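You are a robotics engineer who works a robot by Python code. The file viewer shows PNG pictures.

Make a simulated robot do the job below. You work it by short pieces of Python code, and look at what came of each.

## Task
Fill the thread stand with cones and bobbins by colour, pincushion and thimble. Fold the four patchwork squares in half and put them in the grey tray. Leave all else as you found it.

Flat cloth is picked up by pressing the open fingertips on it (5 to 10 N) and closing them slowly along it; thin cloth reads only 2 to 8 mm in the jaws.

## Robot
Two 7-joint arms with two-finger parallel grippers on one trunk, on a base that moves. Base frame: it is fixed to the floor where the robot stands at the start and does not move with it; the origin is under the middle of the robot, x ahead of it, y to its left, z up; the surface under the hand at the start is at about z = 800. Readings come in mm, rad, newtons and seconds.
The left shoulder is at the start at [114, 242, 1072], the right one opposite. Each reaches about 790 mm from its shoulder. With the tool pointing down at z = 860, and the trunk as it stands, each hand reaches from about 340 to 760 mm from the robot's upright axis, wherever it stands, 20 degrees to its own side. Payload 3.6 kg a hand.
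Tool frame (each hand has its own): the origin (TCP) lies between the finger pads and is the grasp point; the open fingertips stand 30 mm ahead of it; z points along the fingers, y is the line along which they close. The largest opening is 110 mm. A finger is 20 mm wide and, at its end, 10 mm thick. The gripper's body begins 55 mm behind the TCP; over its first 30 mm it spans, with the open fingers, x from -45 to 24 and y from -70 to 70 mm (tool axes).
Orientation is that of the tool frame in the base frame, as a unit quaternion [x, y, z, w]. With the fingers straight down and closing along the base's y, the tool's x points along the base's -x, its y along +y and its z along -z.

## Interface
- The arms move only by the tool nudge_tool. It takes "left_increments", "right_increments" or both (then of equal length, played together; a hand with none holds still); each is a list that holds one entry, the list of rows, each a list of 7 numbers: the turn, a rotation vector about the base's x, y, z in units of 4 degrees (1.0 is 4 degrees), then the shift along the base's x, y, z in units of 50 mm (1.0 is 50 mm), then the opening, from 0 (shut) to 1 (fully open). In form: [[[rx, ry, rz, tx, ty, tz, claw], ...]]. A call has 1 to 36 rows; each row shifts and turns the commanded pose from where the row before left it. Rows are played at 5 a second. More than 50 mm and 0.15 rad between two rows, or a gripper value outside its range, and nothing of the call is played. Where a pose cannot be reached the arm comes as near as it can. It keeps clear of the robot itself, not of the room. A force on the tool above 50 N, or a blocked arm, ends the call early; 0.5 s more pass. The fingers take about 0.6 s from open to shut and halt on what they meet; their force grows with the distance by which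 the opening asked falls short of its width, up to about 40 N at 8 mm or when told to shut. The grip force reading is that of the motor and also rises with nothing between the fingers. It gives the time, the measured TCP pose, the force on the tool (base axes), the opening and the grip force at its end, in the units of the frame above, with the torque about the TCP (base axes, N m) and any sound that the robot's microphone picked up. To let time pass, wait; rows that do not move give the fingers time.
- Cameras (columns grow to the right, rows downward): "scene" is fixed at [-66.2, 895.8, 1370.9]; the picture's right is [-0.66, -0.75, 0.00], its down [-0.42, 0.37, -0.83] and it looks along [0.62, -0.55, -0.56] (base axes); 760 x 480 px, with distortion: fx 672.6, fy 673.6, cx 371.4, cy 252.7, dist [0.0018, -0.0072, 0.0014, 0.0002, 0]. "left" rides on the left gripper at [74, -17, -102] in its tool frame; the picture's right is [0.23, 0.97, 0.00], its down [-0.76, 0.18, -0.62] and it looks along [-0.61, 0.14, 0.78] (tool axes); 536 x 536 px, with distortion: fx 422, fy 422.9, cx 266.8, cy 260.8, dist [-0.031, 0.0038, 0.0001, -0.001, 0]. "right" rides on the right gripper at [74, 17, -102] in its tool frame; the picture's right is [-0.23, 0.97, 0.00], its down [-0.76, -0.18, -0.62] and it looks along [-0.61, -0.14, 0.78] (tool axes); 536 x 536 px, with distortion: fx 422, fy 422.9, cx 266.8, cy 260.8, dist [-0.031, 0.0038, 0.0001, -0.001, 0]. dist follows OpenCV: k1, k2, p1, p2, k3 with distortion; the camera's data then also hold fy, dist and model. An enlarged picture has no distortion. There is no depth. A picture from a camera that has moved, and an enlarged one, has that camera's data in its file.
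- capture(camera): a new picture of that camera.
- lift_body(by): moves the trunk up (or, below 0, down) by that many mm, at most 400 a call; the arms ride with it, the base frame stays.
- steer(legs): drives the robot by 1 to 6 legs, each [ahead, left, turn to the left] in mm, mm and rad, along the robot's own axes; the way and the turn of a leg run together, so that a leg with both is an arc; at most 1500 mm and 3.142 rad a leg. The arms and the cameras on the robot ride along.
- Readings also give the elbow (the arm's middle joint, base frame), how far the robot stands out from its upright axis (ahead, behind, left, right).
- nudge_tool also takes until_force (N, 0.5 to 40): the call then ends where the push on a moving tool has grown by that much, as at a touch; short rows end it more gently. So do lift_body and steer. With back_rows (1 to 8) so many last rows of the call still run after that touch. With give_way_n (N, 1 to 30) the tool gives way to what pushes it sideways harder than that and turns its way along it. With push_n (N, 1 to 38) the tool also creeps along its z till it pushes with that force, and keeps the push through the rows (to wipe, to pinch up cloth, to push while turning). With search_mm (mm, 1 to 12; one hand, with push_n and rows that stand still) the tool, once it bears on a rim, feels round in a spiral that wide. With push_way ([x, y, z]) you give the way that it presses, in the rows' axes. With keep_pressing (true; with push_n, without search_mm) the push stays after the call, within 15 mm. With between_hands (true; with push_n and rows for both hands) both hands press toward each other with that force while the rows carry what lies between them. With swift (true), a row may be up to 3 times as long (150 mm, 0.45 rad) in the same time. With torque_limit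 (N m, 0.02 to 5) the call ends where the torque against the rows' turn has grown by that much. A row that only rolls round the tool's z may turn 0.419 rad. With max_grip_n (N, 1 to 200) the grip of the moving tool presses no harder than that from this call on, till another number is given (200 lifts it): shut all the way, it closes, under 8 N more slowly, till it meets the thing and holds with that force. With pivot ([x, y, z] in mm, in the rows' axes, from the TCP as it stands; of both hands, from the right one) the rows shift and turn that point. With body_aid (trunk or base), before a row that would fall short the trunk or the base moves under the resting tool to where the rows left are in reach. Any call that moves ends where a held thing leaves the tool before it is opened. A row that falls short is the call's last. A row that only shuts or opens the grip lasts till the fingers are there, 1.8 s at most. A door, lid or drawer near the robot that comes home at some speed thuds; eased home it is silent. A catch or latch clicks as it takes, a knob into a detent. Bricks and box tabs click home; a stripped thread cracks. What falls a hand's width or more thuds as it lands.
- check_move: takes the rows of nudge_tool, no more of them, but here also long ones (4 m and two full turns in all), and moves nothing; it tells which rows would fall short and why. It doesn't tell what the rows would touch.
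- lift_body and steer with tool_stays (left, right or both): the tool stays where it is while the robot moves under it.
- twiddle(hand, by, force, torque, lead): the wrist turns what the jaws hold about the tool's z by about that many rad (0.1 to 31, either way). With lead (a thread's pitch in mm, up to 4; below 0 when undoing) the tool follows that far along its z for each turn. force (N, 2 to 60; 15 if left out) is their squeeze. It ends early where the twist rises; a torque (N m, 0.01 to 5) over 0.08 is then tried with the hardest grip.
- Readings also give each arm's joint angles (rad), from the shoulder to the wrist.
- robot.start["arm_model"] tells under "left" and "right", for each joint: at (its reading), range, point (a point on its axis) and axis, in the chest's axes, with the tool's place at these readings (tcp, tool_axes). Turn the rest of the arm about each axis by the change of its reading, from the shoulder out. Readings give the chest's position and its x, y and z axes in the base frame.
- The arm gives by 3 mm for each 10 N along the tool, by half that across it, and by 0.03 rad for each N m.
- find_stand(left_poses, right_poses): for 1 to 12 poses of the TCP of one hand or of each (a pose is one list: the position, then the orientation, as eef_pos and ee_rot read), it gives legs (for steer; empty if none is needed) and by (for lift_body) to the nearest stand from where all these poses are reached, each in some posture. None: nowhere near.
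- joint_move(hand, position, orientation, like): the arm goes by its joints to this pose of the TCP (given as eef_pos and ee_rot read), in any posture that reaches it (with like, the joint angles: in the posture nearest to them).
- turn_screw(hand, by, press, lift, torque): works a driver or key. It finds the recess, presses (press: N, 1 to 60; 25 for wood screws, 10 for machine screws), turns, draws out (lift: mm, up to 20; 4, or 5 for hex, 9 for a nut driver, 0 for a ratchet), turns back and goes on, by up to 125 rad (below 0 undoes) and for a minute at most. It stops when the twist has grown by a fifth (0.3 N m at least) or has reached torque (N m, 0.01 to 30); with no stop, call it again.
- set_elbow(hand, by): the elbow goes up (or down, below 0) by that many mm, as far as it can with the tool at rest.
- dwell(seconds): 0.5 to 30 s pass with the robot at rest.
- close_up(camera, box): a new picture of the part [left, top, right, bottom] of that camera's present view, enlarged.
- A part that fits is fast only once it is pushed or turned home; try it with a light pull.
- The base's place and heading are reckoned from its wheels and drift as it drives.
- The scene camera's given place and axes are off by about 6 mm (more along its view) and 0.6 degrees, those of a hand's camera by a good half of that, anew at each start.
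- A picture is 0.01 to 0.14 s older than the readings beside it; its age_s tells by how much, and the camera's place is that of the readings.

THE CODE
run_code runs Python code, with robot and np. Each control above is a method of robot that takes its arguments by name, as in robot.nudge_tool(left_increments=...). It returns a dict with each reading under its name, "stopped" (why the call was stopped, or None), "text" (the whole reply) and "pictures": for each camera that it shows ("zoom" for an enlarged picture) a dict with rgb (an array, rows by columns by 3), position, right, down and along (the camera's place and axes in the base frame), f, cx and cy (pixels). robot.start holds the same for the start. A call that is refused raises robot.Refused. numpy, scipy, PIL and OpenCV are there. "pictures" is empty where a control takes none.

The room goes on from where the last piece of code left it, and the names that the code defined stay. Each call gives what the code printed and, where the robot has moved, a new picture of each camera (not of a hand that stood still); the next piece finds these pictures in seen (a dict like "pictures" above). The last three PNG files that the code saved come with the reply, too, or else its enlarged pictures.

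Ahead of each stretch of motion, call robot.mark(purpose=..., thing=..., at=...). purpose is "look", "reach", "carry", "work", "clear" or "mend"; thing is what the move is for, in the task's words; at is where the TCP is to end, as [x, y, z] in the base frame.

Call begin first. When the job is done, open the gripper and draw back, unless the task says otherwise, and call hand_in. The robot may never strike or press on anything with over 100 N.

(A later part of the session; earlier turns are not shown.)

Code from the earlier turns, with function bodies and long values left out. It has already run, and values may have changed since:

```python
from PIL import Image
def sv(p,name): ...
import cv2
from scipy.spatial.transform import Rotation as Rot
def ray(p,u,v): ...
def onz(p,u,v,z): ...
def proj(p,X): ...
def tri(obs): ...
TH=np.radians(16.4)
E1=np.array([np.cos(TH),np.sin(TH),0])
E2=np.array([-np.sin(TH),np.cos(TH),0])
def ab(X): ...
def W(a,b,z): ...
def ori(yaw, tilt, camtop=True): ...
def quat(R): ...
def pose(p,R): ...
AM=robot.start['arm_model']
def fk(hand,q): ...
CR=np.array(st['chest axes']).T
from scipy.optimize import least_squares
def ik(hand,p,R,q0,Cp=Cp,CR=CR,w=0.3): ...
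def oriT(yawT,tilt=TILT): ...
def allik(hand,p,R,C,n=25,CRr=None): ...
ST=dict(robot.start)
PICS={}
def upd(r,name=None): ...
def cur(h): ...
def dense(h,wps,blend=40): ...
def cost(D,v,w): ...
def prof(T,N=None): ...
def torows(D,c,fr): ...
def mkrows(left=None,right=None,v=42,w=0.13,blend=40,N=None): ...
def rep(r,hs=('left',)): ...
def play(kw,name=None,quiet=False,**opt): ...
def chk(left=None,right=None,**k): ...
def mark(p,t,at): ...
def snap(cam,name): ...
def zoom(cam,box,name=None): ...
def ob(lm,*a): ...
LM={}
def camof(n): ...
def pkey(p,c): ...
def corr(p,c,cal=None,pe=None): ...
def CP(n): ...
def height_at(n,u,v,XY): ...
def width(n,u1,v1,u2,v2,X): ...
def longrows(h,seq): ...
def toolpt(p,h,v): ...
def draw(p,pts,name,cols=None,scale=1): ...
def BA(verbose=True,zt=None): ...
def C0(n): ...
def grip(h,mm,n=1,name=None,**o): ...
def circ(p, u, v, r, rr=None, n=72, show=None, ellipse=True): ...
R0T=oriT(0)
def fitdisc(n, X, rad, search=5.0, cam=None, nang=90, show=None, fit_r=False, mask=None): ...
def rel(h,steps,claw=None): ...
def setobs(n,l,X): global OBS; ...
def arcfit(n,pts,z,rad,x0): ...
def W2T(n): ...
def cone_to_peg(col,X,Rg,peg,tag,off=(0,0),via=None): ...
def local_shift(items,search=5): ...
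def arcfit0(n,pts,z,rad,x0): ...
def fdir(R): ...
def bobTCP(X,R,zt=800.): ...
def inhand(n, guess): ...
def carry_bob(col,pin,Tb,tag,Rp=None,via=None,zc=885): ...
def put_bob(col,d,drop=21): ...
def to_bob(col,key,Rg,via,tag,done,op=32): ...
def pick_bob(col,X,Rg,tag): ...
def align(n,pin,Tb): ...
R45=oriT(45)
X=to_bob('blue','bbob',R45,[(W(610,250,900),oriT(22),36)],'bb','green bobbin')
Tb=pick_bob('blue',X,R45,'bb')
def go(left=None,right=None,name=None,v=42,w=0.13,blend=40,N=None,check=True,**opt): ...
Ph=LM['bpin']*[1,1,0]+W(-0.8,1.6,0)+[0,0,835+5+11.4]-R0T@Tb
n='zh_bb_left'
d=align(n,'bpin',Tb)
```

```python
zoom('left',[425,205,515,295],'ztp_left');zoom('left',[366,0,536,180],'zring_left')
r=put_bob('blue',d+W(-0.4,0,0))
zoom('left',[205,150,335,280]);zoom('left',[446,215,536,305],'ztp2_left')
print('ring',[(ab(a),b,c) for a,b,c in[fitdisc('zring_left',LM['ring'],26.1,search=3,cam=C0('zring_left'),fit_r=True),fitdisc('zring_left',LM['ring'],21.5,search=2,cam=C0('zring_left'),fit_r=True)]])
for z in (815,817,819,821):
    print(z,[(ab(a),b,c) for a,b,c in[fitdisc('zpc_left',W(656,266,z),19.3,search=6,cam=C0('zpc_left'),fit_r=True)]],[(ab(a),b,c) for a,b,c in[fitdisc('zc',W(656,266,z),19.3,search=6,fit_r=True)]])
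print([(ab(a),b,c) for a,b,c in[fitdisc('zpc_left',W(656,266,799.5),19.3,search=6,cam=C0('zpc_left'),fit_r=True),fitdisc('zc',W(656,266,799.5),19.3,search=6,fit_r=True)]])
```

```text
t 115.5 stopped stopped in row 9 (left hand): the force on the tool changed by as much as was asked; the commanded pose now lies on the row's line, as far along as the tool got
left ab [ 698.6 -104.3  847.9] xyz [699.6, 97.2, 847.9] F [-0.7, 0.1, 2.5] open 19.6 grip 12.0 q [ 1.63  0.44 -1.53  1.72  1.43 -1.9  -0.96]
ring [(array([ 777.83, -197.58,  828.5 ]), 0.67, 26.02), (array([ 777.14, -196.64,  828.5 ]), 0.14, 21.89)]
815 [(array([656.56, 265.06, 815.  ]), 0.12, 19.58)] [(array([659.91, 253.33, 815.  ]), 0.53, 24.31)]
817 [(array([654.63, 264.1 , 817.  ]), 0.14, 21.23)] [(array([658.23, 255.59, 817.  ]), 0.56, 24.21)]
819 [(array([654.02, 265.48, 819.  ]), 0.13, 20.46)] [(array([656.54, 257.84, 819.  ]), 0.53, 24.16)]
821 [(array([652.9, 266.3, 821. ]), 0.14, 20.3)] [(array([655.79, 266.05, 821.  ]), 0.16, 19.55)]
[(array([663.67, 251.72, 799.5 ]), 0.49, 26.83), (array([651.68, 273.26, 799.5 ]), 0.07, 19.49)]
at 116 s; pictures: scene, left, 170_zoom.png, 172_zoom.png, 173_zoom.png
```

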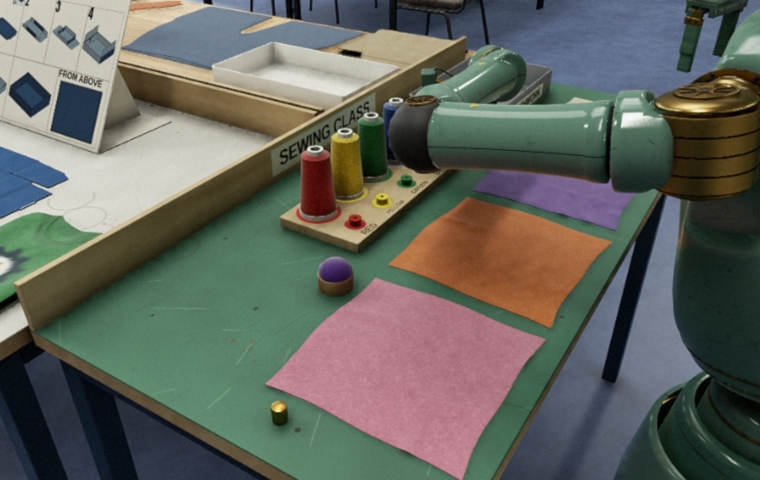

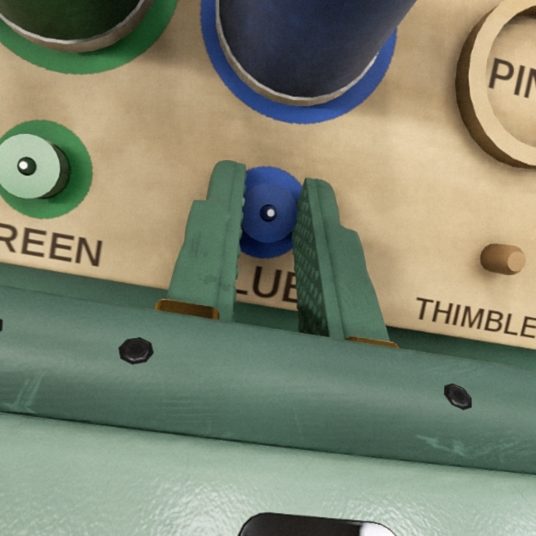

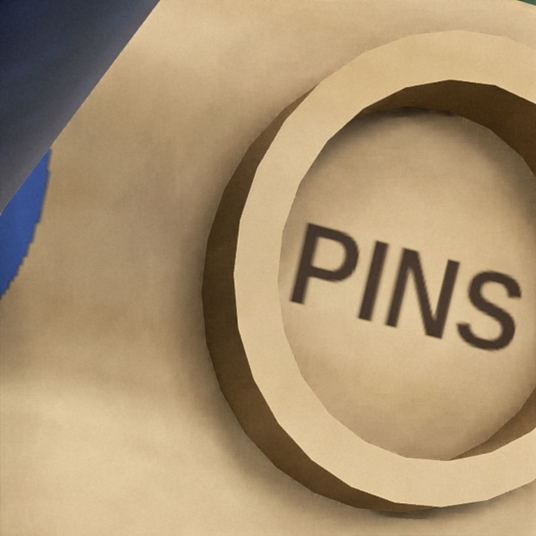

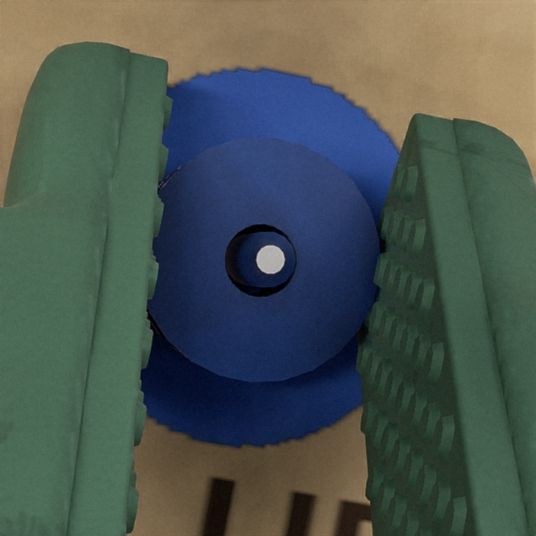

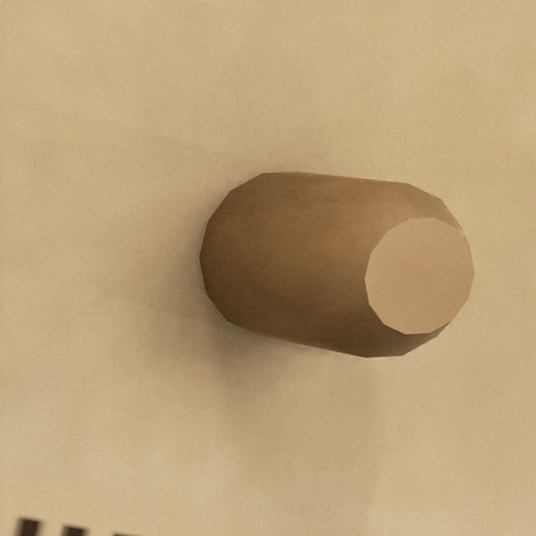

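```python
def cfit(cam,pts,z,rad=None):
    P=np.array([onz(cam,u,v,z)[:2] for u,v in pts]);c=P.mean(0)
    A=np.c_[2*P,np.ones(len(P))];s0=np.linalg.lstsq(A,(P**2).sum(1),rcond=None)[0];x0=np.r_[s0[:2],np.sqrt(s0[2]+s0[0]**2+s0[1]**2)]
    s=least_squares(lambda x:np.r_[np.linalg.norm(P-x[:2],axis=1)-x[2],0 if rad is None else 30*(x[2]-rad)],x0)
    return np.r_[s.x[:2],z],round(s.x[2],2),round(float(np.abs(s.fun).max()),2)
def pf(t): print(ab(t[0]),t[1:])
rim=[(145,250),(142,280),(152,335),(178,390),(215,425),(270,443),(165,183),(205,135),(250,105),(300,93),(310,446)]
rimS=[(215,262),(222,284),(245,305),(280,317),(320,321),(360,316),(400,300),(425,275),(431,255)]
for z in(817,819,821,823): pf(cfit(C0('zpc_left'),rim,z));pf(cfit(CP('zc'),rimS,z))
pf(cfit(C0('zpc_left'),[(78,235),(72,270),(73,310),(85,355),(110,395),(150,425)],799.5,21.5))
pf(cfit(C0('zring_left'),[(279,260),(283,320),(300,380),(340,430),(400,457),(450,460),(300,180),(340,125),(400,88),(450,80)],828.5))
pf(cfit(C0('zring_left'),[(235,275),(243,345),(268,410),(310,460),(370,495),(440,506),(265,150),(320,80),(385,40),(460,31)],828.5))
pf(cfit(C0('zring_left'),[(203,290),(210,355),(240,425),(280,470),(340,503),(213,225),(245,150)],819.3))
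for z in(831,833,835):
    a=fitdisc('ztp2_left',W(710,-197,z),4,search=6,cam=C0('ztp2_left'),fit_r=True);print(ab(a[0]),a[1:])
pf(cfit(C0('ztp2_left'),[(199,256),(207,216),(230,187),(260,173),(206,292),(227,320)],819.3))
for z in(820,822,824):
    a=fitdisc('zth_left',W(559,497,z),7.6,search=5,cam=C0('zth_left'),fit_r=True);b=fitdisc('zth_scene',W(559,497,z),7.6,search=5,fit_r=True);print(ab(a[0]),a[1:],ab(b[0]),b[1:])
pf(cfit(C0('zth_left'),[(93,300),(93,340),(103,380),(130,412),(170,430),(210,434)],799.5))
```

```text
[654.84 259.79 817.  ] (np.float64(25.63), 0.3)
[657.43 256.33 817.  ] (np.float64(25.19), 0.23)
[653.88 260.67 819.  ] (np.float64(25.38), 0.29)
[655.74 258.6  819.  ] (np.float64(25.09), 0.23)
[652.92 261.56 821.  ] (np.float64(25.13), 0.29)
[654.06 260.87 821.  ] (np.float64(25.0), 0.23)
[651.96 262.44 823.  ] (np.float64(24.88), 0.29)
[652.37 263.13 823.  ] (np.float64(24.91), 0.23)
[648.67 263.33 799.5 ] (np.float64(21.5), 0.76)
[ 777.73 -197.6   828.5 ] (np.float64(26.26), 0.47)
[ 777.88 -197.64  828.5 ] (np.float64(32.74), 0.3)
[ 778.33 -198.47  819.3 ] (np.float64(33.27), 0.17)
[ 708.65 -200.1   831.  ] (0.87, 3.79)
[ 708.61 -198.55  833.  ] (0.81, 3.75)
[ 708.56 -196.99  835.  ] (0.87, 3.69)
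[ 708.63 -198.15  819.3 ] (np.float64(5.73), 0.08)
[562.59 494.95 820.  ] (0.98, 7.93) [562.05 496.14 820.  ] (0.99, 7.99)
[561.68 495.05 822.  ] (0.99, 7.83) [560.71 497.53 822.  ] (0.99, 7.96)
[560.77 495.14 824.  ] (0.99, 7.74) [559.36 498.93 824.  ] (1.0, 7.93)
[561.37 494.66 799.5 ] (np.float64(8.35), 0.13)
at 116 s; pictures: none, as the robot has not moved
```

```python
LM['pc']=W(652.8,261.7,821.5);LM['ring']=W(777.8,-197.6,828.5);TPEG=W(708.6,-198.2,833.3);THIM=W(561.4,495,822.5)
R8=oriT(8)
p0,R=cur('left')
mark('clear','blue bobbin',p0+[0,0,45])
grip('left',32,quiet=True)
Pg=LM['pc']*[1,1,0]-9*fdir(R8)+[0,0,840];Ppre=Pg+[0,0,42]
mark('reach','pincushion',Ppre)
go(left=[(p0+[0,0,50]-8*fdir(R),R,32),(W(665,150,902),oriT(5),62),(Ppre+[0,0,18],R8,72),(Ppre,R8,72)],blend=[22,60,30])
n='zpre_pc_left';zoom('left',[175,130,345,300],n)
X,i,r_=fitdisc(n,LM['pc'],25,search=4,cam=C0(n),fit_r=True,show='f.png');print(ab(X),i,r_)
```

```text
t 119.1 stopped None
left ab [643.3 260.7 881.2] xyz [543.5, 431.7, 881.2] F [0.2, -0.1, -0.2] open 72.5 grip 0.0 q [ 1.52  1.65 -1.41  2.31  1.38 -1.44 -1.51]
[652.37 262.35 821.5 ] 0.72 24.92
at 119 s; pictures: scene, left, f.png
```

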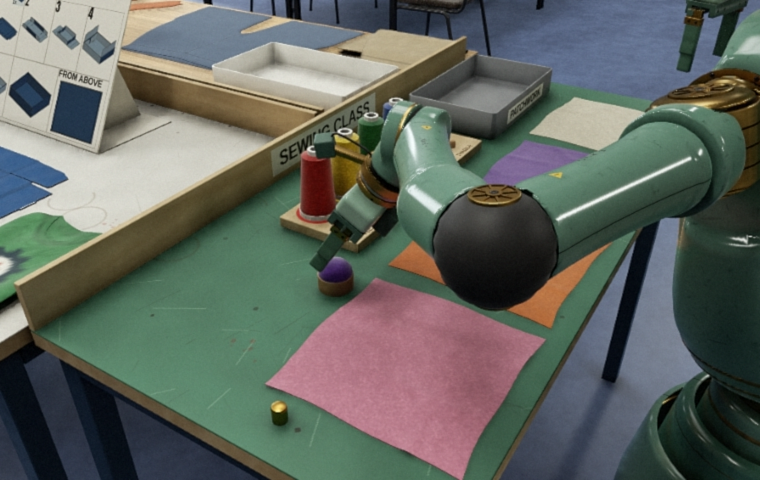

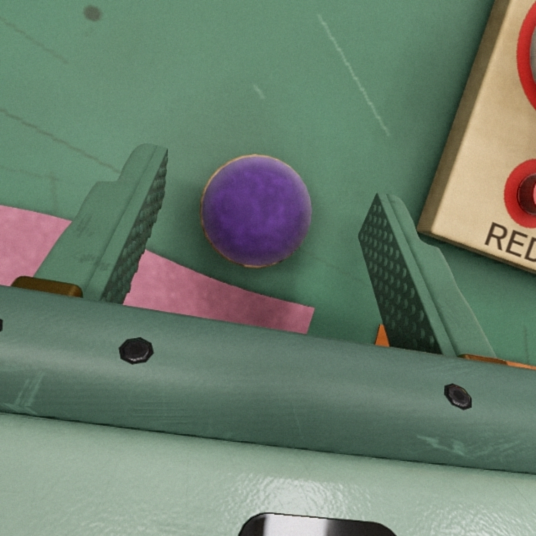

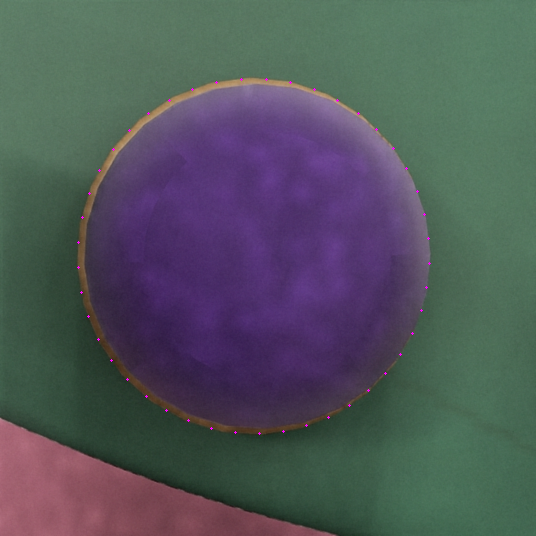

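```python
Pg=X*[1,1,0]-9*fdir(R8)+[0,0,840.5]
mark('reach','pincushion',Pg)
go(left=[(Pg,R8,68)],v=18,quiet=True)
grip('left',0,max_grip_n=20)
n='zgr_pc_left';zoom('left',[170,115,370,315],n)
Xc,i,r_=fitdisc(n,X,25,search=2,cam=C0(n),fit_r=True);print(ab(Xc),i,r_)
p0,R=cur('left');Tc=R.T@(Xc-p0);print(Tc)
assert 47<ST['left_opening']<52
Ph=LM['ring']*[1,1,0]+[0,0,828.5+6+22]-R8@Tc
mark('carry','pincushion',Ph-[0,0,16])
go(left=[(p0+[0,0,58],R8),(W(672,-170,898),R8),(Ph+[0,0,18],R8),(Ph,R8)],blend=[40,50,15],v=40)
n='zh_pc_left';zoom('left',[170,115,370,315],n);zoom('scene',[375,95,475,165],'zh_pc_scene')
p0,R=cur('left')
Xc,i,r_=fitdisc(n,p0+R@Tc,25,search=1.5,cam=C0(n),fit_r=True);print('cushion',ab(Xc),i,r_,ab(p0+R@Tc))
Xr,i,r_=fitdisc(n,LM['ring'],32.8,search=3,cam=C0(n),show='f.png');print('ring',ab(Xr),i,r_)
```

```text
t 121.7 stopped None
left ab [643.8 260.2 841. ] xyz [544.1, 431.4, 841.0] F [-0.1, -0.1, -0.1] open 48.2 grip 14.8 q [ 1.44  1.61 -1.48  2.28  1.22 -1.34 -1.46]
[651.95 261.46 821.5 ] 0.49 25.17
[-3.26 -0.02 20.93]
t 126.1 stopped None
left ab [ 769.  -198.3  875.9] xyz [793.7, 26.9, 875.9] F [-0.1, 0.0, -0.2] open 48.2 grip 19.6 q [ 1.69  0.01 -1.45  0.98  1.4  -1.8  -1.17]
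cushion [ 777.41 -196.99  856.45] 0.41 25.23 [ 777.31 -197.12  856.45]
ring [ 780.53 -198.42  828.5 ] 0.19 32.8
at 126 s; pictures: scene, left, f.png
```

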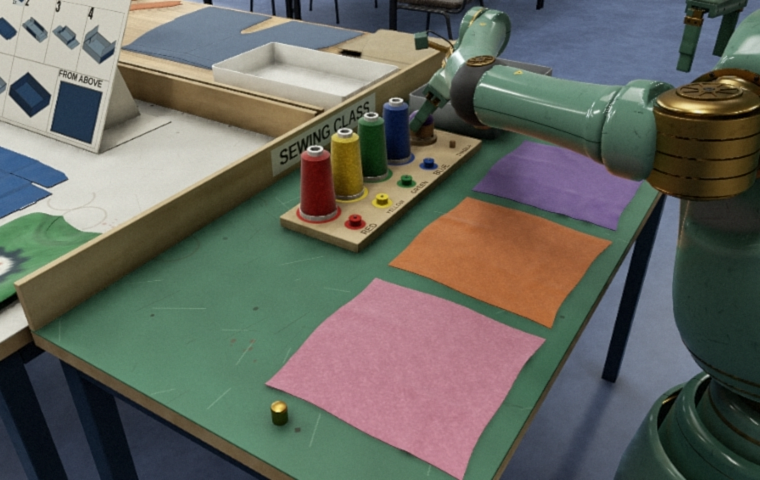

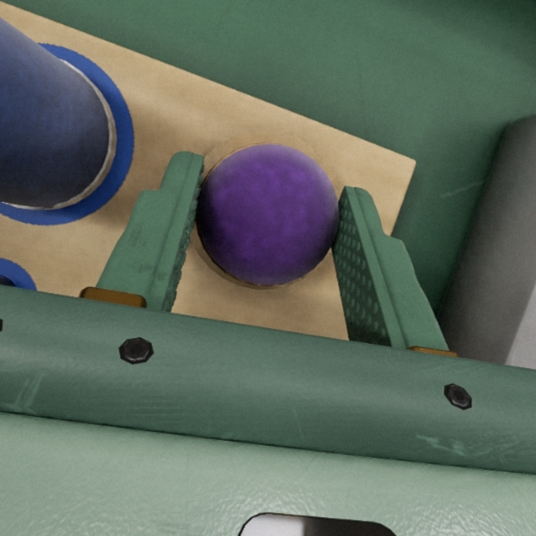

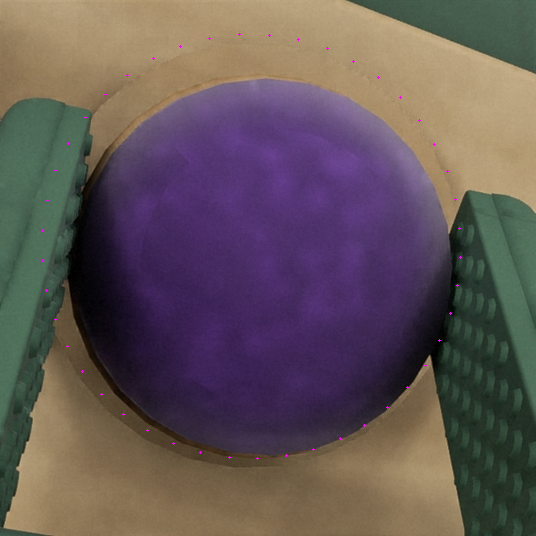

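```python
im=np.array(PICS[n]['rgb']).astype(np.float32);g=cv2.GaussianBlur(im,(0,0),1.2).mean(2);hp=g-cv2.GaussianBlur(g,(0,0),6)
Image.fromarray(np.clip(128+hp*22,0,255).astype('uint8')).save('a.png')
pf(cfit(C0(n),[(95,108),(130,76),(180,50),(240,37),(300,42),(355,63),(405,100),(440,150),(457,200),(70,370),(110,415),(165,450),(240,467),(310,460),(380,430)],828.5))
zoom('left',[0,35,200,235],'zh_pc2_left')
X,i,r_=fitdisc('zh_pc2_left',LM['bpeg'],36.2,search=4,cam=C0('zh_pc2_left'));print(ab(X),i)
X2,i,r_=fitdisc('zdn_b_left',LM['gpeg'],36.2,search=4,cam=C0('zdn_b_left'));print('then green',ab(X2),'ring',ab(fitdisc('zdn_b2_left',LM['ring'],26.1,search=3,cam=C0('zdn_b2_left'))[0]),ab(LM['bpeg'])-ab(LM['gpeg']))
sv(PICS['zh_pc_scene'],'b.png')
```

```text
[ 779.55 -198.99  828.5 ] (np.float64(33.5), 0.48)
[ 778.66 -103.61  819.24] 0.56
then green [777.49 -23.75 819.23] ring [ 778.62 -197.96  828.5 ] [  0.73 -80.12   0.01]
at 126 s; pictures: a.png, b.png
```

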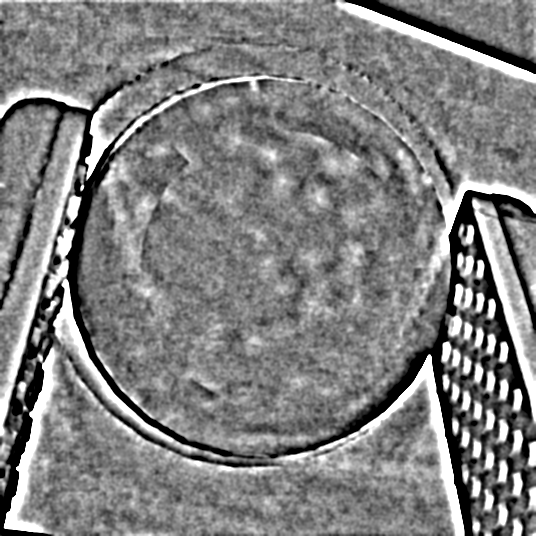

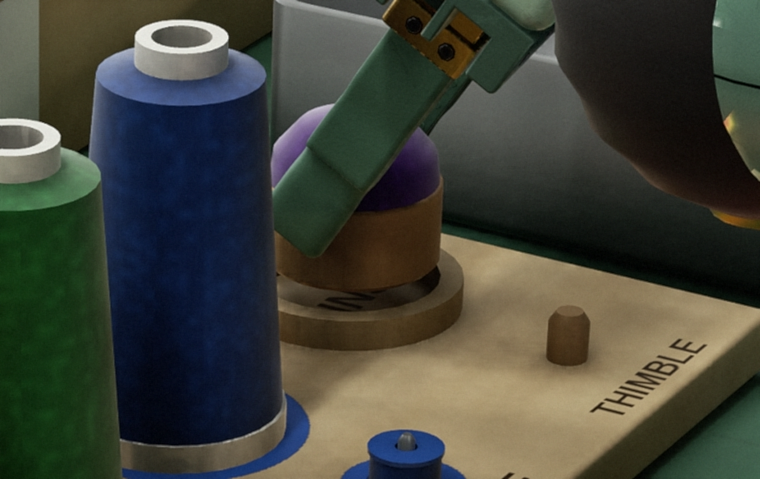

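```python
Xr=cfit(C0(n),[(240,44),(300,48),(370,77),(420,125),(450,170),(130,75),(180,53),(100,103),(60,345),(100,405),(170,453),(240,465),(290,463)],828.5);pf(Xr)
d=((Xr[0]+W(779.06,-197.7,0))/2-Xc)*[1,1,0]+W(-0.3,0,0);print(ab(d))
mark('carry','pincushion',cur('left')[0]+d-[0,0,15])
r=play(rel('left',[d+[0,0,-1.5]]+[[0,0,-2.5]]*3+[[0,0,-3]]*4),until_force=4)
zoom('scene',[375,95,475,165]);
```

```text
[ 779.39 -198.87  828.5 ] (np.float64(33.15), 0.66)
[ 1.51 -1.29  0.  ]
t 128.3 stopped stopped in row 8 (left hand): the force on the tool changed by as much as was asked; the commanded pose now lies on the row's line, as far along as the tool got
left ab [ 771. -200.  861.] xyz [796.1, 25.8, 861.0] F [-0.1, 0.1, -0.4] open 48.2 grip 18.9 q [ 1.67 -0.   -1.46  0.95  1.36 -1.75 -1.2 ]
at 128 s; pictures: scene, left, 191_zoom.png
```

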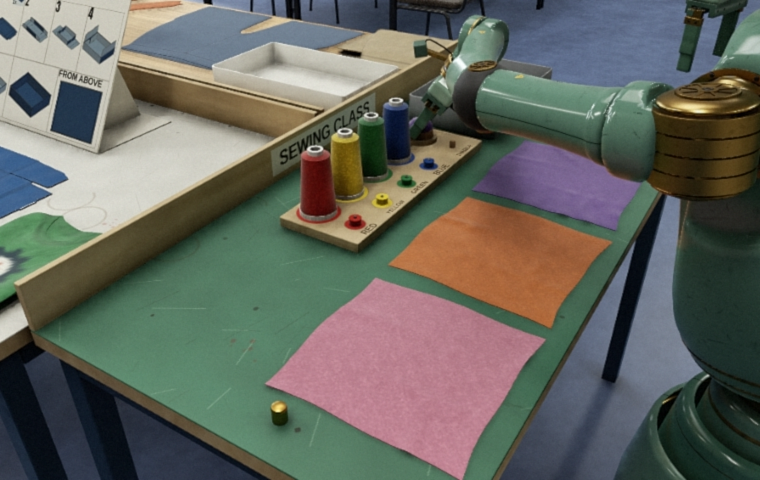

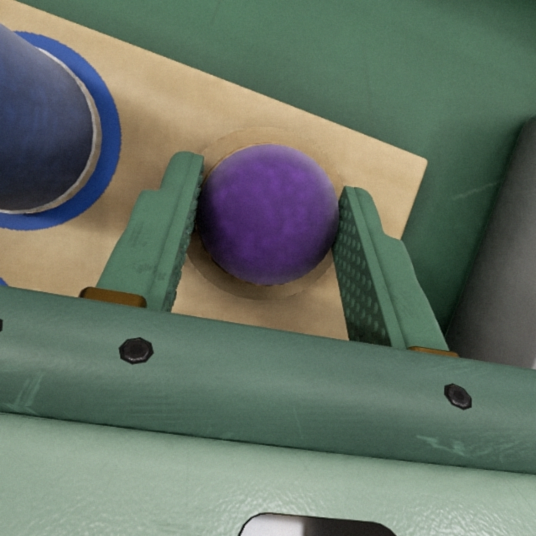

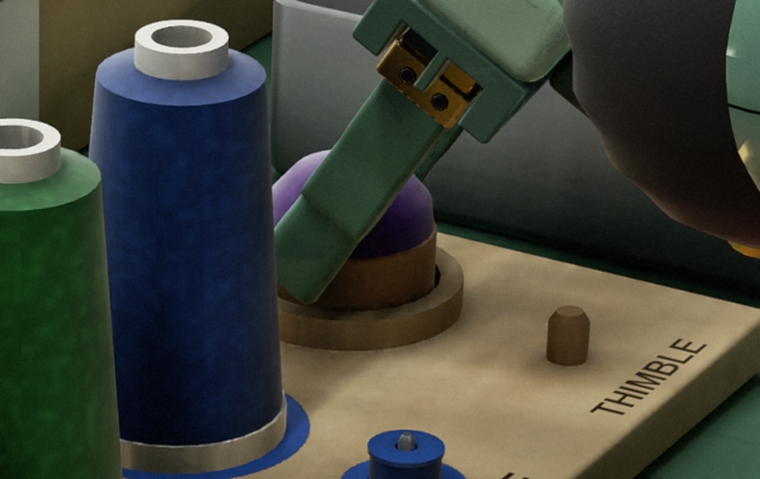

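```python
R35=oriT(35)
p0,R=cur('left')
mark('clear','pincushion',p0+[0,0,45]-45*fdir(R))
grip('left',62,quiet=True)
Pg=THIM*[1,1,0]-10*fdir(R35)+[0,0,833];Ppre=Pg+[0,0,36]
mark('reach','thimble',Ppre)
go(left=[(p0+[0,0,42]-12*fdir(R),R,62),(W(672,-170,912),R8,55),(W(660,250,900),oriT(20),40),(Ppre+[0,0,20],R35,36),(Ppre,R35,36)],blend=[18,50,80,30])
n='zpre_th_left';zoom('left',[215,165,315,265],n)
X,i,r_=fitdisc(n,THIM,7.85,search=4,cam=C0(n),fit_r=True,show='f.png');print(ab(X),i,r_)
```

```text
t 133.8 stopped None
left ab [552.2 489.8 869.9] xyz [391.4, 625.8, 869.9] F [0.0, -0.3, 0.1] open 37.2 grip 0.1 q [ 1.62  2.18 -1.64  2.13  1.35 -1.14 -1.77]
[562.32 495.24 822.5 ] 0.99 7.84
at 134 s; pictures: scene, left, f.png
```

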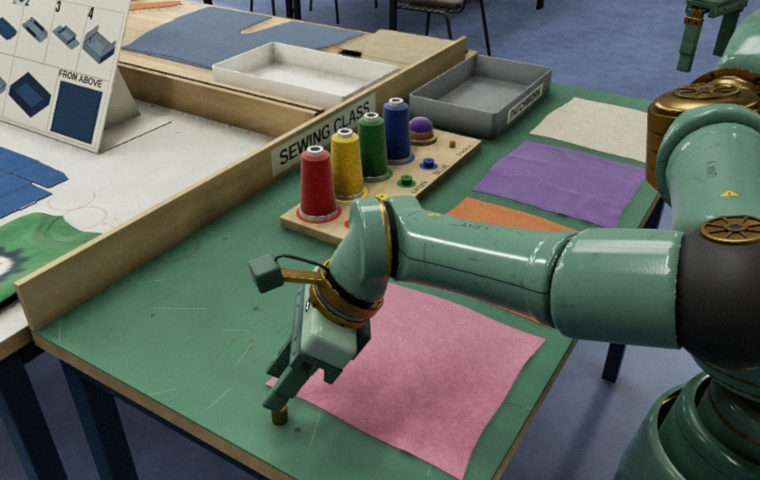

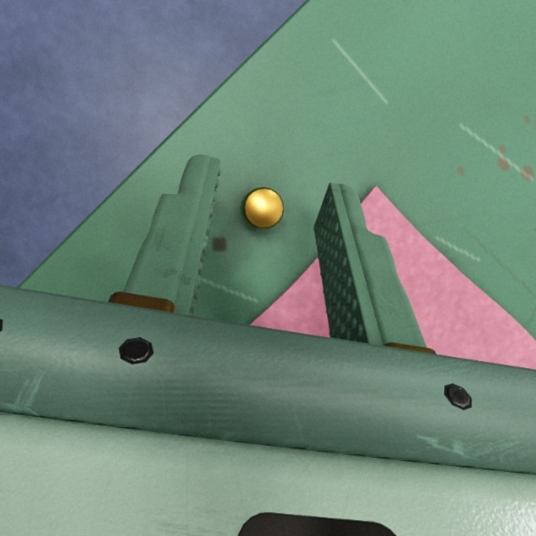

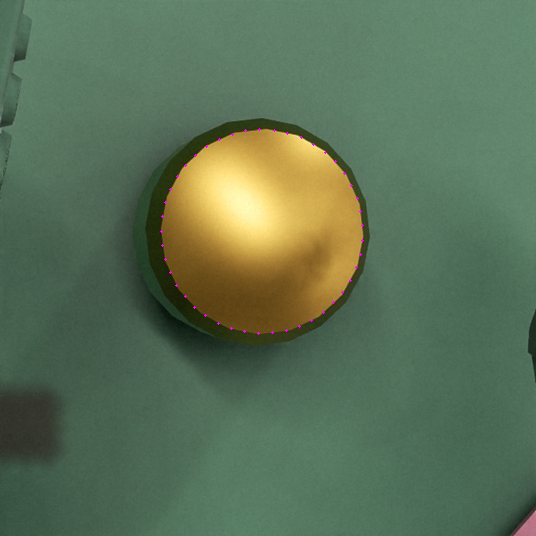

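```python
Pg=X*[1,1,0]-10*fdir(R35)+[0,0,833]
mark('reach','thimble',Pg)
go(left=[(Pg,R35,33)],v=16,quiet=True)
grip('left',0,max_grip_n=12)
n='zgr_th_left';zoom('left',[215,165,315,265],n)
Xc,i,r_=fitdisc(n,X,7.85,search=2,cam=C0(n),fit_r=True);print(ab(Xc),i,r_)
p0,R=cur('left');Tt=R.T@(Xc-p0);print(Tt)
assert 15<ST['left_opening']<19.5
Ph=TPEG*[1,1,0]+W(-22,6,0)+[0,0,833.3+12+23]-R0T@Tt
mark('carry','thimble',TPEG*[1,1,0]+[0,0,819.3+23]-R0T@Tt)
go(left=[(p0+[0,0,62],R35),(W(660,250,895),oriT(18)),(W(668,-140,892),R0T),(Ph,R0T)],blend=[40,80,40],v=40)
n='zh_th_left';zoom('left',[205,110,335,240],n)
p0,R=cur('left')
Xc,i,r_=fitdisc(n,p0+R@Tt,7.85,search=1.5,cam=C0(n),fit_r=True);print('thimble',ab(Xc),i,r_,ab(p0+R@Tt))
Xr,i,r_=fitdisc(n,TPEG,3.75,search=3,cam=C0(n),show='f.png');print('peg',ab(Xr),i,r_)
```

```text
t 136.6 stopped None
left ab [554.7 489.4 833.6] xyz [394.0, 626.1, 833.6] F [0.0, -0.2, -0.1] open 17.4 grip 12.2 q [ 1.65  2.13 -1.77  2.09  1.24 -1.06 -1.72]
[561.87 495.08 822.5 ] 0.6 7.84
[ 1.94 -0.58 14.22]
t 141.2 stopped None
left ab [ 677.1 -193.3  878.8] xyz [704.1, 5.7, 878.8] F [-0.1, -0.1, -0.1] open 17.1 grip 12.1 q [ 1.68  0.16 -1.46  1.52  1.53 -2.05 -0.87]
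thimble [ 686.32 -192.41  867.83] 0.73 7.84 [ 686.32 -192.75  867.83]
peg [ 708.71 -199.15  833.3 ] 1.0 3.75
at 141 s; pictures: scene, left, f.png
```

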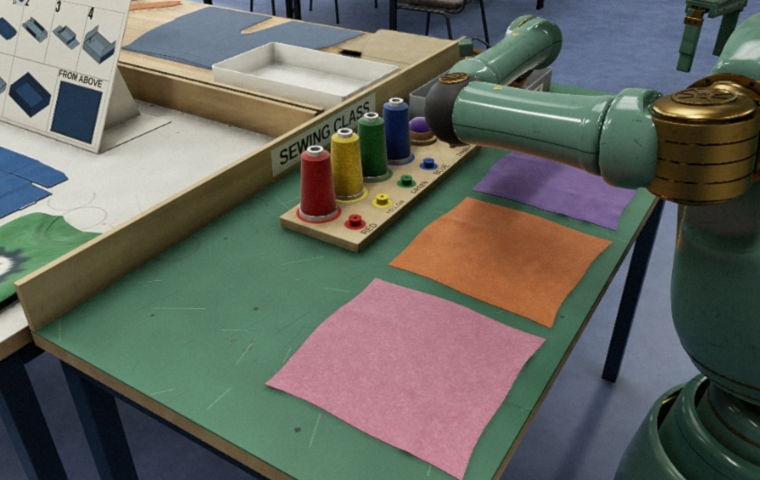

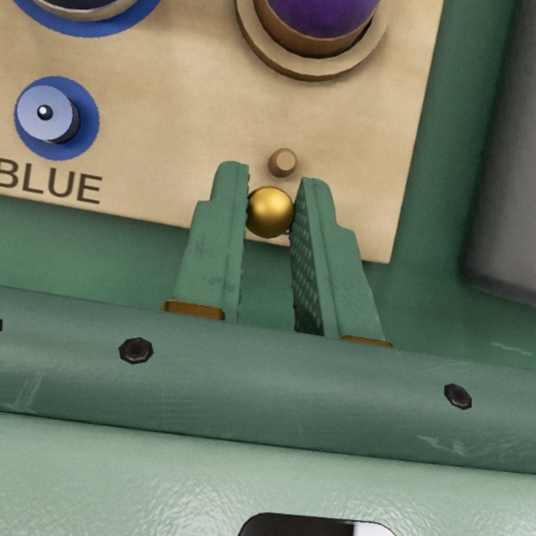

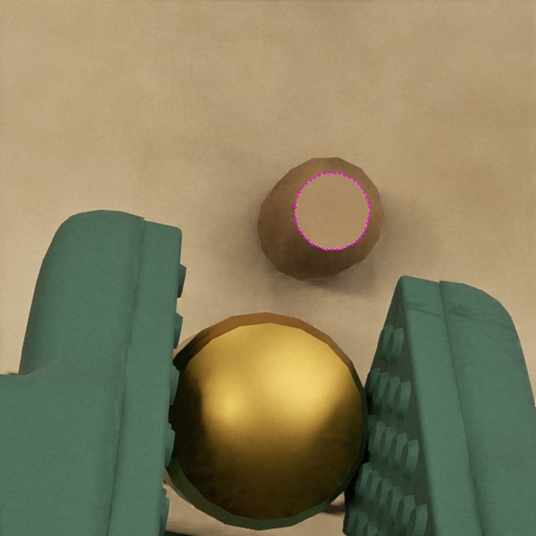

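```python
d=(Xr-Xc)*[1,1,0]+W(-0.3,0,0);print(ab(d))
mark('carry','thimble',cur('left')[0]+d-[0,0,25])
r=play(rel('left',[d*0.22,d*0.22+[0,0,-0.5],d*0.22+[0,0,-1],d*0.2+[0,0,-1.5],d*0.14+[0,0,-2]]+[[0,0,-2.5]]*4+[[0,0,-3]]*5),until_force=4)
zoom('left',[205,150,335,280]);
```

```text
[22.08 -6.74  0.  ]
t 144.7 stopped stopped in row 14 (left hand): the force on the tool changed by as much as was asked; the commanded pose now lies on the row's line, as far along as the tool got
left ab [ 700.  -199.7  853.4] xyz [727.9, 6.1, 853.4] F [0.0, -0.2, 0.0] open 17.1 grip 11.9 q [ 1.63  0.13 -1.46  1.4   1.41 -1.93 -1.  ]
at 145 s; pictures: scene, left, 207_zoom.png
```

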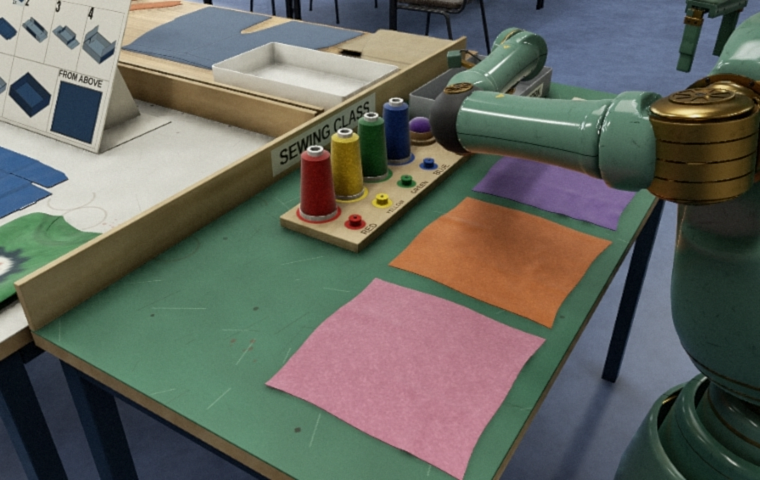

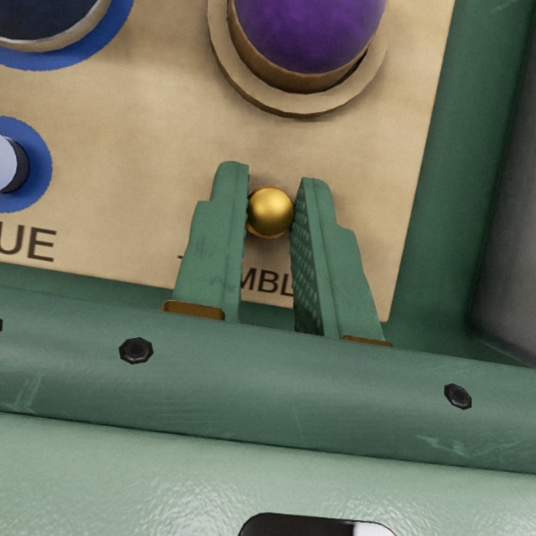

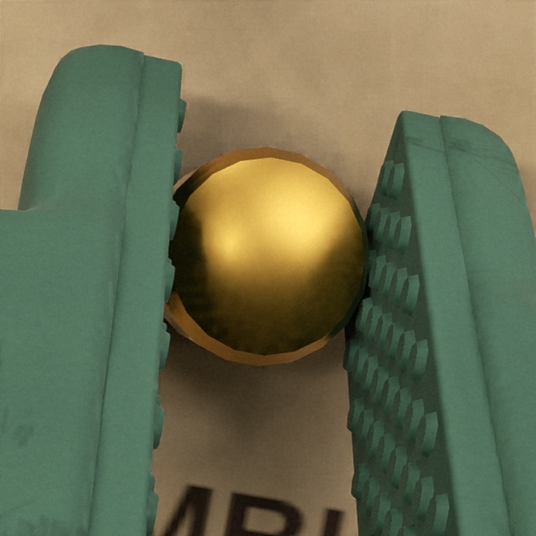

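```python
BA(False)
p=CP('zs3')
nl=onz(p,446,454,799.5);print('tray near-left foot',ab(nl),'rim z',height_at('zs3',461,326,nl))
nr=onz(p,706,232,799.5);print('near-right foot',ab(nr),height_at('zs3',724,114,nr))
for zr in(862,866,870):
    print(zr,[ab(onz(p,u,v,zr))[:2].round(0) for u,v in[(44,236),(362,46),(725,111),(461,328)]])
print('floor corner',ab(onz(p,360,150,803)))
p=CP('s_scene')
print('table near edge',[ab(onz(p,u,v,799.5))[:2].round(0) for u,v in[(704,112),(600,300),(490,480)]],'left',[ab(onz(p,u,v,799.5))[:2].round(0) for u,v in[(270,480),(33,333)]])
print('leg foot',[ab(onz(p,u,v,0))[:2].round(0) for u,v in[(601,378),(613,382),(617,374)]])
p=CP('gr_r_right');print('leg foot from right cam',[ab(onz(p,u,v,0))[:2].round(0) for u,v in[(163,61),(171,70)]])
print('white',[ab(onz(p,u,v,801))[:2].round(0) for u,v in[(258,121),(359,317),(176,378),(31,236)]])
p=CP('z3');print('white',[ab(onz(p,u,v,801))[:2].round(0) for u,v in[(580,373),(241,288),(364,192),(671,260)]])
p=CP('s_scene')
for nme,pts in dict(pink=[(266,385),(377,278),(546,338),(462,479)],orange=[(389,265),(467,197),(612,241),(551,327)],purple=[(472,191),(524,141),(653,170),(615,230)]).items(): print(nme,[ab(onz(p,u,v,801))[:2].round(0) for u,v in pts])
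print(ST['robot x, y, heading'])
def topview(p,name,a0=320,a1=940,b0=-700,b1=560,z=801,s=1.0):
    A,B=np.meshgrid(np.arange(a1,a0,-1/s),np.arange(b1,b0,-1/s),indexing='ij')
    P=A[...,None]*E1+B[...,None]*E2+np.array([0,0,z])
    Rm=np.column_stack([p['right'],p['down'],p['along']]);c=(P-p['position'])@Rm
    x=c[...,0]/c[...,2];y=c[...,1]/c[...,2];bad=(c[...,2]<=0)|(x*x+y*y>1.5)
    if p.get('dist') is not None:
        k1,k2,p1,p2,_=p['dist'];r2=x*x+y*y;f=1+k1*r2+k2*r2*r2;x,y=x*f+2*p1*x*y+p2*(r2+2*x*x),y*f+p1*(r2+2*y*y)+2*p2*x*y
    u=(x*p['f']+p['cx']).astype(np.float32);v=(y*p.get('fy',p['f'])+p['cy']).astype(np.float32);u[bad]=-10
    im=cv2.remap(np.array(p['rgb']).astype('uint8'),u,v,cv2.INTER_CUBIC);o=im.copy()
    if name:
        for a in range(int(np.ceil(a0/50)*50),int(a1),50):
            cv2.line(o,(0,int((a1-a)*s)),(8,int((a1-a)*s)),(255,255,0),1);cv2.putText(o,str(a),(10,int((a1-a)*s)+4),0,0.35,(255,255,0),1)
        for b in range(int(np.ceil(b0/50)*50),int(b1),50):
            cv2.line(o,(int((b1-b)*s),0),(int((b1-b)*s),8),(255,255,0),1);cv2.putText(o,str(b),(int((b1-b)*s)-12,20),0,0.35,(255,255,0),1)
        Image.fromarray(o).save(name)
    return im
topview(CP('s_scene'),'a.png');
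```

```text
tray near-left foot [ 671.98 -314.16  799.5 ] rim z (np.float64(856.9303035965318), np.float64(0.49186206663505266))
near-right foot [ 673.95 -627.42  799.5 ] (np.float64(858.6983158706166), np.float64(0.12894313015947445))
862 [array([ 863., -299.]), array([ 863., -620.]), array([ 672., -622.]), array([ 666., -300.])]
866 [array([ 858., -290.]), array([ 858., -608.]), array([ 668., -610.]), array([ 662., -291.])]
870 [array([ 852., -281.]), array([ 852., -596.]), array([ 664., -598.]), array([ 658., -282.])]
floor corner [ 865.91 -635.66  803.  ]
table near edge [array([ 346., -703.]), array([332.,  92.]), array([335., 444.])] left [array([520., 564.]), array([922., 554.])]
leg foot [array([ 410., -659.]), array([ 377., -662.]), array([ 376., -701.])]
leg foot from right cam [array([ 367., -661.]), array([ 395., -656.])]
white [array([ 374., -369.]), array([ 626., -383.]), array([ 614., -635.]), array([ 361., -621.])]
white [array([ 373., -373.]), array([ 626., -384.]), array([ 614., -631.]), array([ 363., -617.])]
pink [array([609., 465.]), array([614., 216.]), array([365., 209.]), array([358., 459.])]
orange [array([617., 179.]), array([612., -69.]), array([361., -63.]), array([367., 185.])]
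purple [array([614., -93.]), array([ 618., -340.]), array([ 369., -348.]), array([367., -98.])]
[91.4, -9.8, -0.002]
at 145 s; pictures: a.png
```

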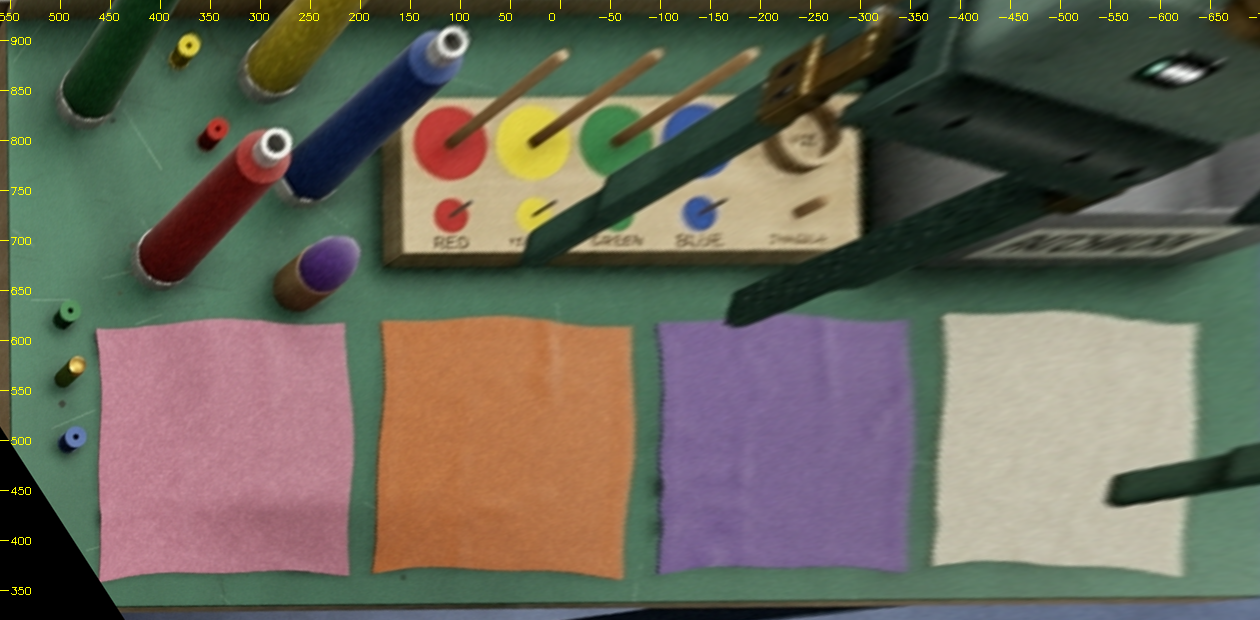

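```python
def oriC(h,tilt=0,yaw=0,base=TH):
    # jaws close along the table's depth, camera outward, tips leaning forward by tilt
    s=1 if h=='left' else -1
    R=np.column_stack([[0,s,0],[s,0,0],[0,0,-1]]).astype(float)
    return Rot.from_euler('z',base+np.radians(yaw)).as_matrix()@Rot.from_euler('y',-np.radians(tilt)).as_matrix()@R
print(oriC('left',30,0,0),oriC('right',30,0,0))
Cp0=np.array([97.,0,1077]);
def rp(h,x,off,ztip,tilt):
    R=oriC(h,tilt,0,0);return np.array([x,off+(103 if h=='left' else -103),ztip])-30*R[:,2],R
seq=[(375,100,800,0),(375,100,980,0),(560,-60,985,20),(735,-60,915,35),(680,-60,840,28),(620,-60,812,20),(375,-100,900,0),(375,180,800,0),(375,180,980,0)]
for h in('left','right'):
    print(h)
    P,R=rp(h,*seq[3]);sols=allik(h,P,R,Cp0,24)
    for q in sorted(sols,key=lambda q:q[2]):
        print('  ',q,'elbow',((CR@fk(h,q)[2].T).T+Cp0)[3].round(0))
```

```text
[[ 0.    0.87  0.5 ]
 [ 1.    0.    0.  ]
 [ 0.    0.5  -0.87]] [[ 0.   -0.87  0.5 ]
 [-1.    0.    0.  ]
 [ 0.   -0.5  -0.87]]
left
   [ 2.35 -0.05 -2.48  1.17 -1.45  0.83  2.47] elbow [ 397.  207. 1205.]
   [ 1.89  0.18 -1.59  1.17 -2.48  1.51  2.21] elbow [ 428.  268. 1089.]
   [ 1.71  0.15 -1.27  1.17  1.37 -1.71 -0.09] elbow [ 427.  262. 1042.]
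   [ 1.71  0.15 -1.27  1.17 -2.83  1.72  2.01] elbow [ 427.  262. 1041.]
   [ 1.45 -0.01 -0.75  1.17  2.86  1.98  1.61] elbow [413. 218. 974.]
   [ 1.41 -0.06 -0.66  1.17  0.94 -2.01 -0.28] elbow [408. 206. 965.]
   [ 1.38 -0.1  -0.58  1.17  2.66  2.03  1.47] elbow [404. 195. 958.]
   [ 1.35 -0.16 -0.48  1.17  2.54  2.04  1.39] elbow [398. 180. 951.]
   [ 1.27 -0.4  -0.09  1.17  0.33 -1.99 -0.69] elbow [373. 117. 944.]
right
   [ 2.43  0.22 -2.57  1.38 -1.49  0.69  2.43] elbow [ 385. -293. 1224.]
   [ 2.33  0.34 -2.33  1.38  1.84 -0.89 -0.26] elbow [ 391. -325. 1196.]
   [ 2.18  0.44 -2.05  1.38  1.7  -1.11 -0.21] elbow [ 397. -351. 1157.]
   [ 2.03  0.49 -1.8   1.38  1.61 -1.29 -0.19] elbow [ 401. -363. 1120.]
   [ 1.59  0.44 -1.09  1.38 -2.86  1.76  1.82] elbow [ 404. -351. 1014.]
   [ 1.59  0.44 -1.09  1.38 -2.86  1.76  1.82] elbow [ 404. -351. 1014.]
   [ 1.59  0.44 -1.09  1.38 -2.86  1.76  1.82] elbow [ 404. -351. 1014.]
   [ 1.25  0.03 -0.31  1.38  2.54  2.14  1.12] elbow [ 391. -244.  922.]
   [ 1.24 -0.4   0.27  1.38  0.21 -2.03 -1.06] elbow [ 372. -127.  933.]
   [ 1.24 -0.4   0.27  1.38  2.    2.03  0.72] elbow [ 372. -127.  933.]
   [ 1.24 -0.4   0.27  1.38  2.    2.03  0.72] elbow [ 372. -127.  933.]
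at 145 s; pictures: none, as the robot has not moved
```

```python
def ik2(hand,p,R,q0,C,ez,CRr=None):
    CRr=CR if CRr is None else CRr
    pc=CRr.T@(np.array(p)-C);Rc=CRr.T@R
    rg=np.array(AM[hand]['range']);q0=np.clip(q0,rg[:,0]+1e-3,rg[:,1]-1e-3)
    def f(q):
        a,b,pts,_=fk(hand,q)
        return np.r_[a-pc,200*Rot.from_matrix(b@Rc.T).as_rotvec(),0.1*(q-q0),0.01*((CRr@pts[3]+C)[2]-ez)]
    s=least_squares(f,q0,bounds=(rg[:,0],rg[:,1]))
    e=f(s.x);return s.x,np.linalg.norm(e[:3]),np.linalg.norm(e[3:6])/200
for h in('left','right'):
  for ez in(1080,1180):
    print(h,ez)
    for s_ in seq:
        P,R=rp(h,*s_);q,ep,er=ik2(h,P,R,np.array([1.9,0.8,-1.6,1.8,1.7,-1.6,0.0]),Cp0,ez)
        print('  ',s_,q,round(ep,1),round(er,3),'elbow',((CR@fk(h,q)[2].T).T+Cp0)[3].round(0))
```

```text
left 1080
   (375, 100, 800, 0) [ 1.92  0.96 -1.88  2.42  1.92 -1.65  0.4 ] 0.0 0.0 elbow [ 318.  480. 1080.]
   (375, 100, 980, 0) [ 1.93  0.91 -1.16  2.33  2.86 -2.39  0.82] 0.0 0.0 elbow [ 326.  472. 1104.]
   (560, -60, 985, 20) [ 1.83  0.28 -1.18  1.72  2.19 -2.43  0.68] 0.0 0.0 elbow [ 423.  303. 1081.]
   (735, -60, 915, 35) [ 1.86  0.18 -1.53  1.17  1.5  -1.55 -0.06] 0.0 0.0 elbow [ 428.  268. 1080.]
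   (680, -60, 840, 28) [ 1.88  0.23 -1.76  1.36  1.6  -1.44  0.08] 0.0 0.0 elbow [ 426.  286. 1080.]
   (620, -60, 812, 20) [ 1.88  0.27 -1.81  1.52  1.71 -1.48  0.18] 0.0 0.0 elbow [ 424.  299. 1080.]
   (375, -100, 900, 0) [ 1.85  0.23 -1.42  2.08  2.37 -2.1   1.  ] 0.0 0.0 elbow [ 426.  285. 1081.]
   (375, 180, 800, 0) [ 1.99  1.26 -1.96  2.42  1.92 -1.65  0.09] 0.0 0.0 elbow [ 237.  530. 1080.]
   (375, 180, 980, 0) [ 2.    1.21 -1.24  2.33  2.86 -2.39  0.52] 0.0 0.0 elbow [ 247.  524. 1104.]
left 1180
   (375, 100, 800, 0) [ 2.39  0.75 -2.41  2.42  1.83 -1.16  0.26] 0.0 0.0 elbow [ 332.  441. 1179.]
   (375, 100, 980, 0) [ 2.41  0.95 -1.7   2.33  2.68 -1.94  0.42] 0.0 0.0 elbow [ 290.  479. 1180.]
   (560, -60, 985, 20) [ 2.21  0.34 -1.64  1.72  2.15 -1.82  0.38] 0.0 0.0 elbow [ 399.  319. 1180.]
   (735, -60, 915, 35) [ 2.24  0.06 -2.22  1.17  1.9  -1.03 -0.13] 0.0 0.0 elbow [ 410.  237. 1179.]
   (680, -60, 840, 28) [ 2.25  0.03 -2.38  1.36  1.92 -0.89 -0.02] 0.0 0.0 elbow [ 410.  231. 1178.]
   (620, -60, 812, 20) [ 2.25  0.07 -2.35  1.52  1.96 -0.94  0.04] 0.0 0.0 elbow [ 410.  244. 1179.]
   (375, -100, 900, 0) [ 2.21  0.23 -1.74  2.08  2.33 -1.59  0.68] 0.0 0.0 elbow [ 407.  284. 1180.]
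   (375, 180, 800, 0) [ 2.51  1.09 -2.57  2.42  1.85 -1.3  -0.01] 0.0 0.0 elbow [ 255.  511. 1152.]
   (375, 180, 980, 0) [ 2.79  1.18 -2.13  2.33  2.68 -1.95  0.12] 0.0 0.0 elbow [ 211.  520. 1179.]
right 1080
   (375, 100, 800, 0) [ 1.88  0.22 -1.79  2.07  2.   -1.63  0.78] 0.0 0.0 elbow [ 426. -282. 1080.]
   (375, 100, 980, 0) [ 1.83  0.15 -1.13  1.99  2.81 -2.59  1.37] 0.0 0.0 elbow [ 428. -262. 1083.]
   (560, -60, 985, 20) [ 1.83  0.65 -1.16  1.9   2.21 -2.32  0.45] 0.0 0.0 elbow [ 380. -409. 1081.]
   (735, -60, 915, 35) [ 1.86  0.5  -1.53  1.38  1.52 -1.47 -0.19] 0.0 0.0 elbow [ 403. -366. 1080.]
   (680, -60, 840, 28) [ 1.88  0.56 -1.76  1.55  1.56 -1.37 -0.07] 0.0 0.0 elbow [ 395. -384. 1080.]
   (620, -60, 812, 20) [ 1.89  0.61 -1.81  1.7   1.67 -1.43  0.02] 0.0 0.0 elbow [ 387. -398. 1080.]
   (375, -100, 900, 0) [ 1.85  0.97 -1.39  2.42  2.44 -2.09  0.6 ] 0.0 0.0 elbow [ 315. -484. 1081.]
   (375, 180, 800, 0) [ 1.88 -0.04 -1.77  1.82  2.05 -1.63  0.77] 0.0 0.0 elbow [ 426. -202. 1080.]
   (375, 180, 980, 0) [ 1.83 -0.1  -1.15  1.75  2.72 -2.62  1.37] 0.0 0.0 elbow [ 423. -183. 1083.]
right 1180
   (375, 100, 800, 0) [ 2.23  0.08 -2.1   2.07  2.04 -1.14  0.57] 0.0 0.0 elbow [ 410. -242. 1179.]
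   (375, 100, 980, 0) [ 2.19  0.25 -1.47  1.99  2.59 -1.95  0.84] 0.0 0.0 elbow [ 406. -290. 1181.]
   (560, -60, 985, 20) [ 2.29  0.69 -1.74  1.9   2.14 -1.74  0.17] 0.0 0.0 elbow [ 351. -419. 1180.]
   (735, -60, 915, 35) [ 2.26  0.39 -2.21  1.38  1.77 -0.99 -0.23] 0.0 0.0 elbow [ 394. -338. 1179.]
   (680, -60, 840, 28) [ 2.27  0.37 -2.38  1.55  1.74 -0.87 -0.12] 0.0 0.0 elbow [ 395. -336. 1179.]
   (620, -60, 812, 20) [ 2.28  0.41 -2.39  1.7   1.8  -0.92 -0.07] 0.0 0.0 elbow [ 390. -348. 1179.]
   (375, -100, 900, 0) [ 2.44  0.92 -2.03  2.42  2.31 -1.59  0.29] 0.0 0.0 elbow [ 296. -475. 1180.]
   (375, 180, 800, 0) [ 2.24 -0.17 -2.07  1.82  2.19 -1.12  0.52] 0.0 0.0 elbow [ 400. -164. 1179.]
   (375, 180, 980, 0) [ 2.18 -0.01 -1.47  1.75  2.57 -1.96  0.85] 0.0 0.0 elbow [ 408. -210. 1181.]
at 145 s; pictures: none, as the robot has not moved
```

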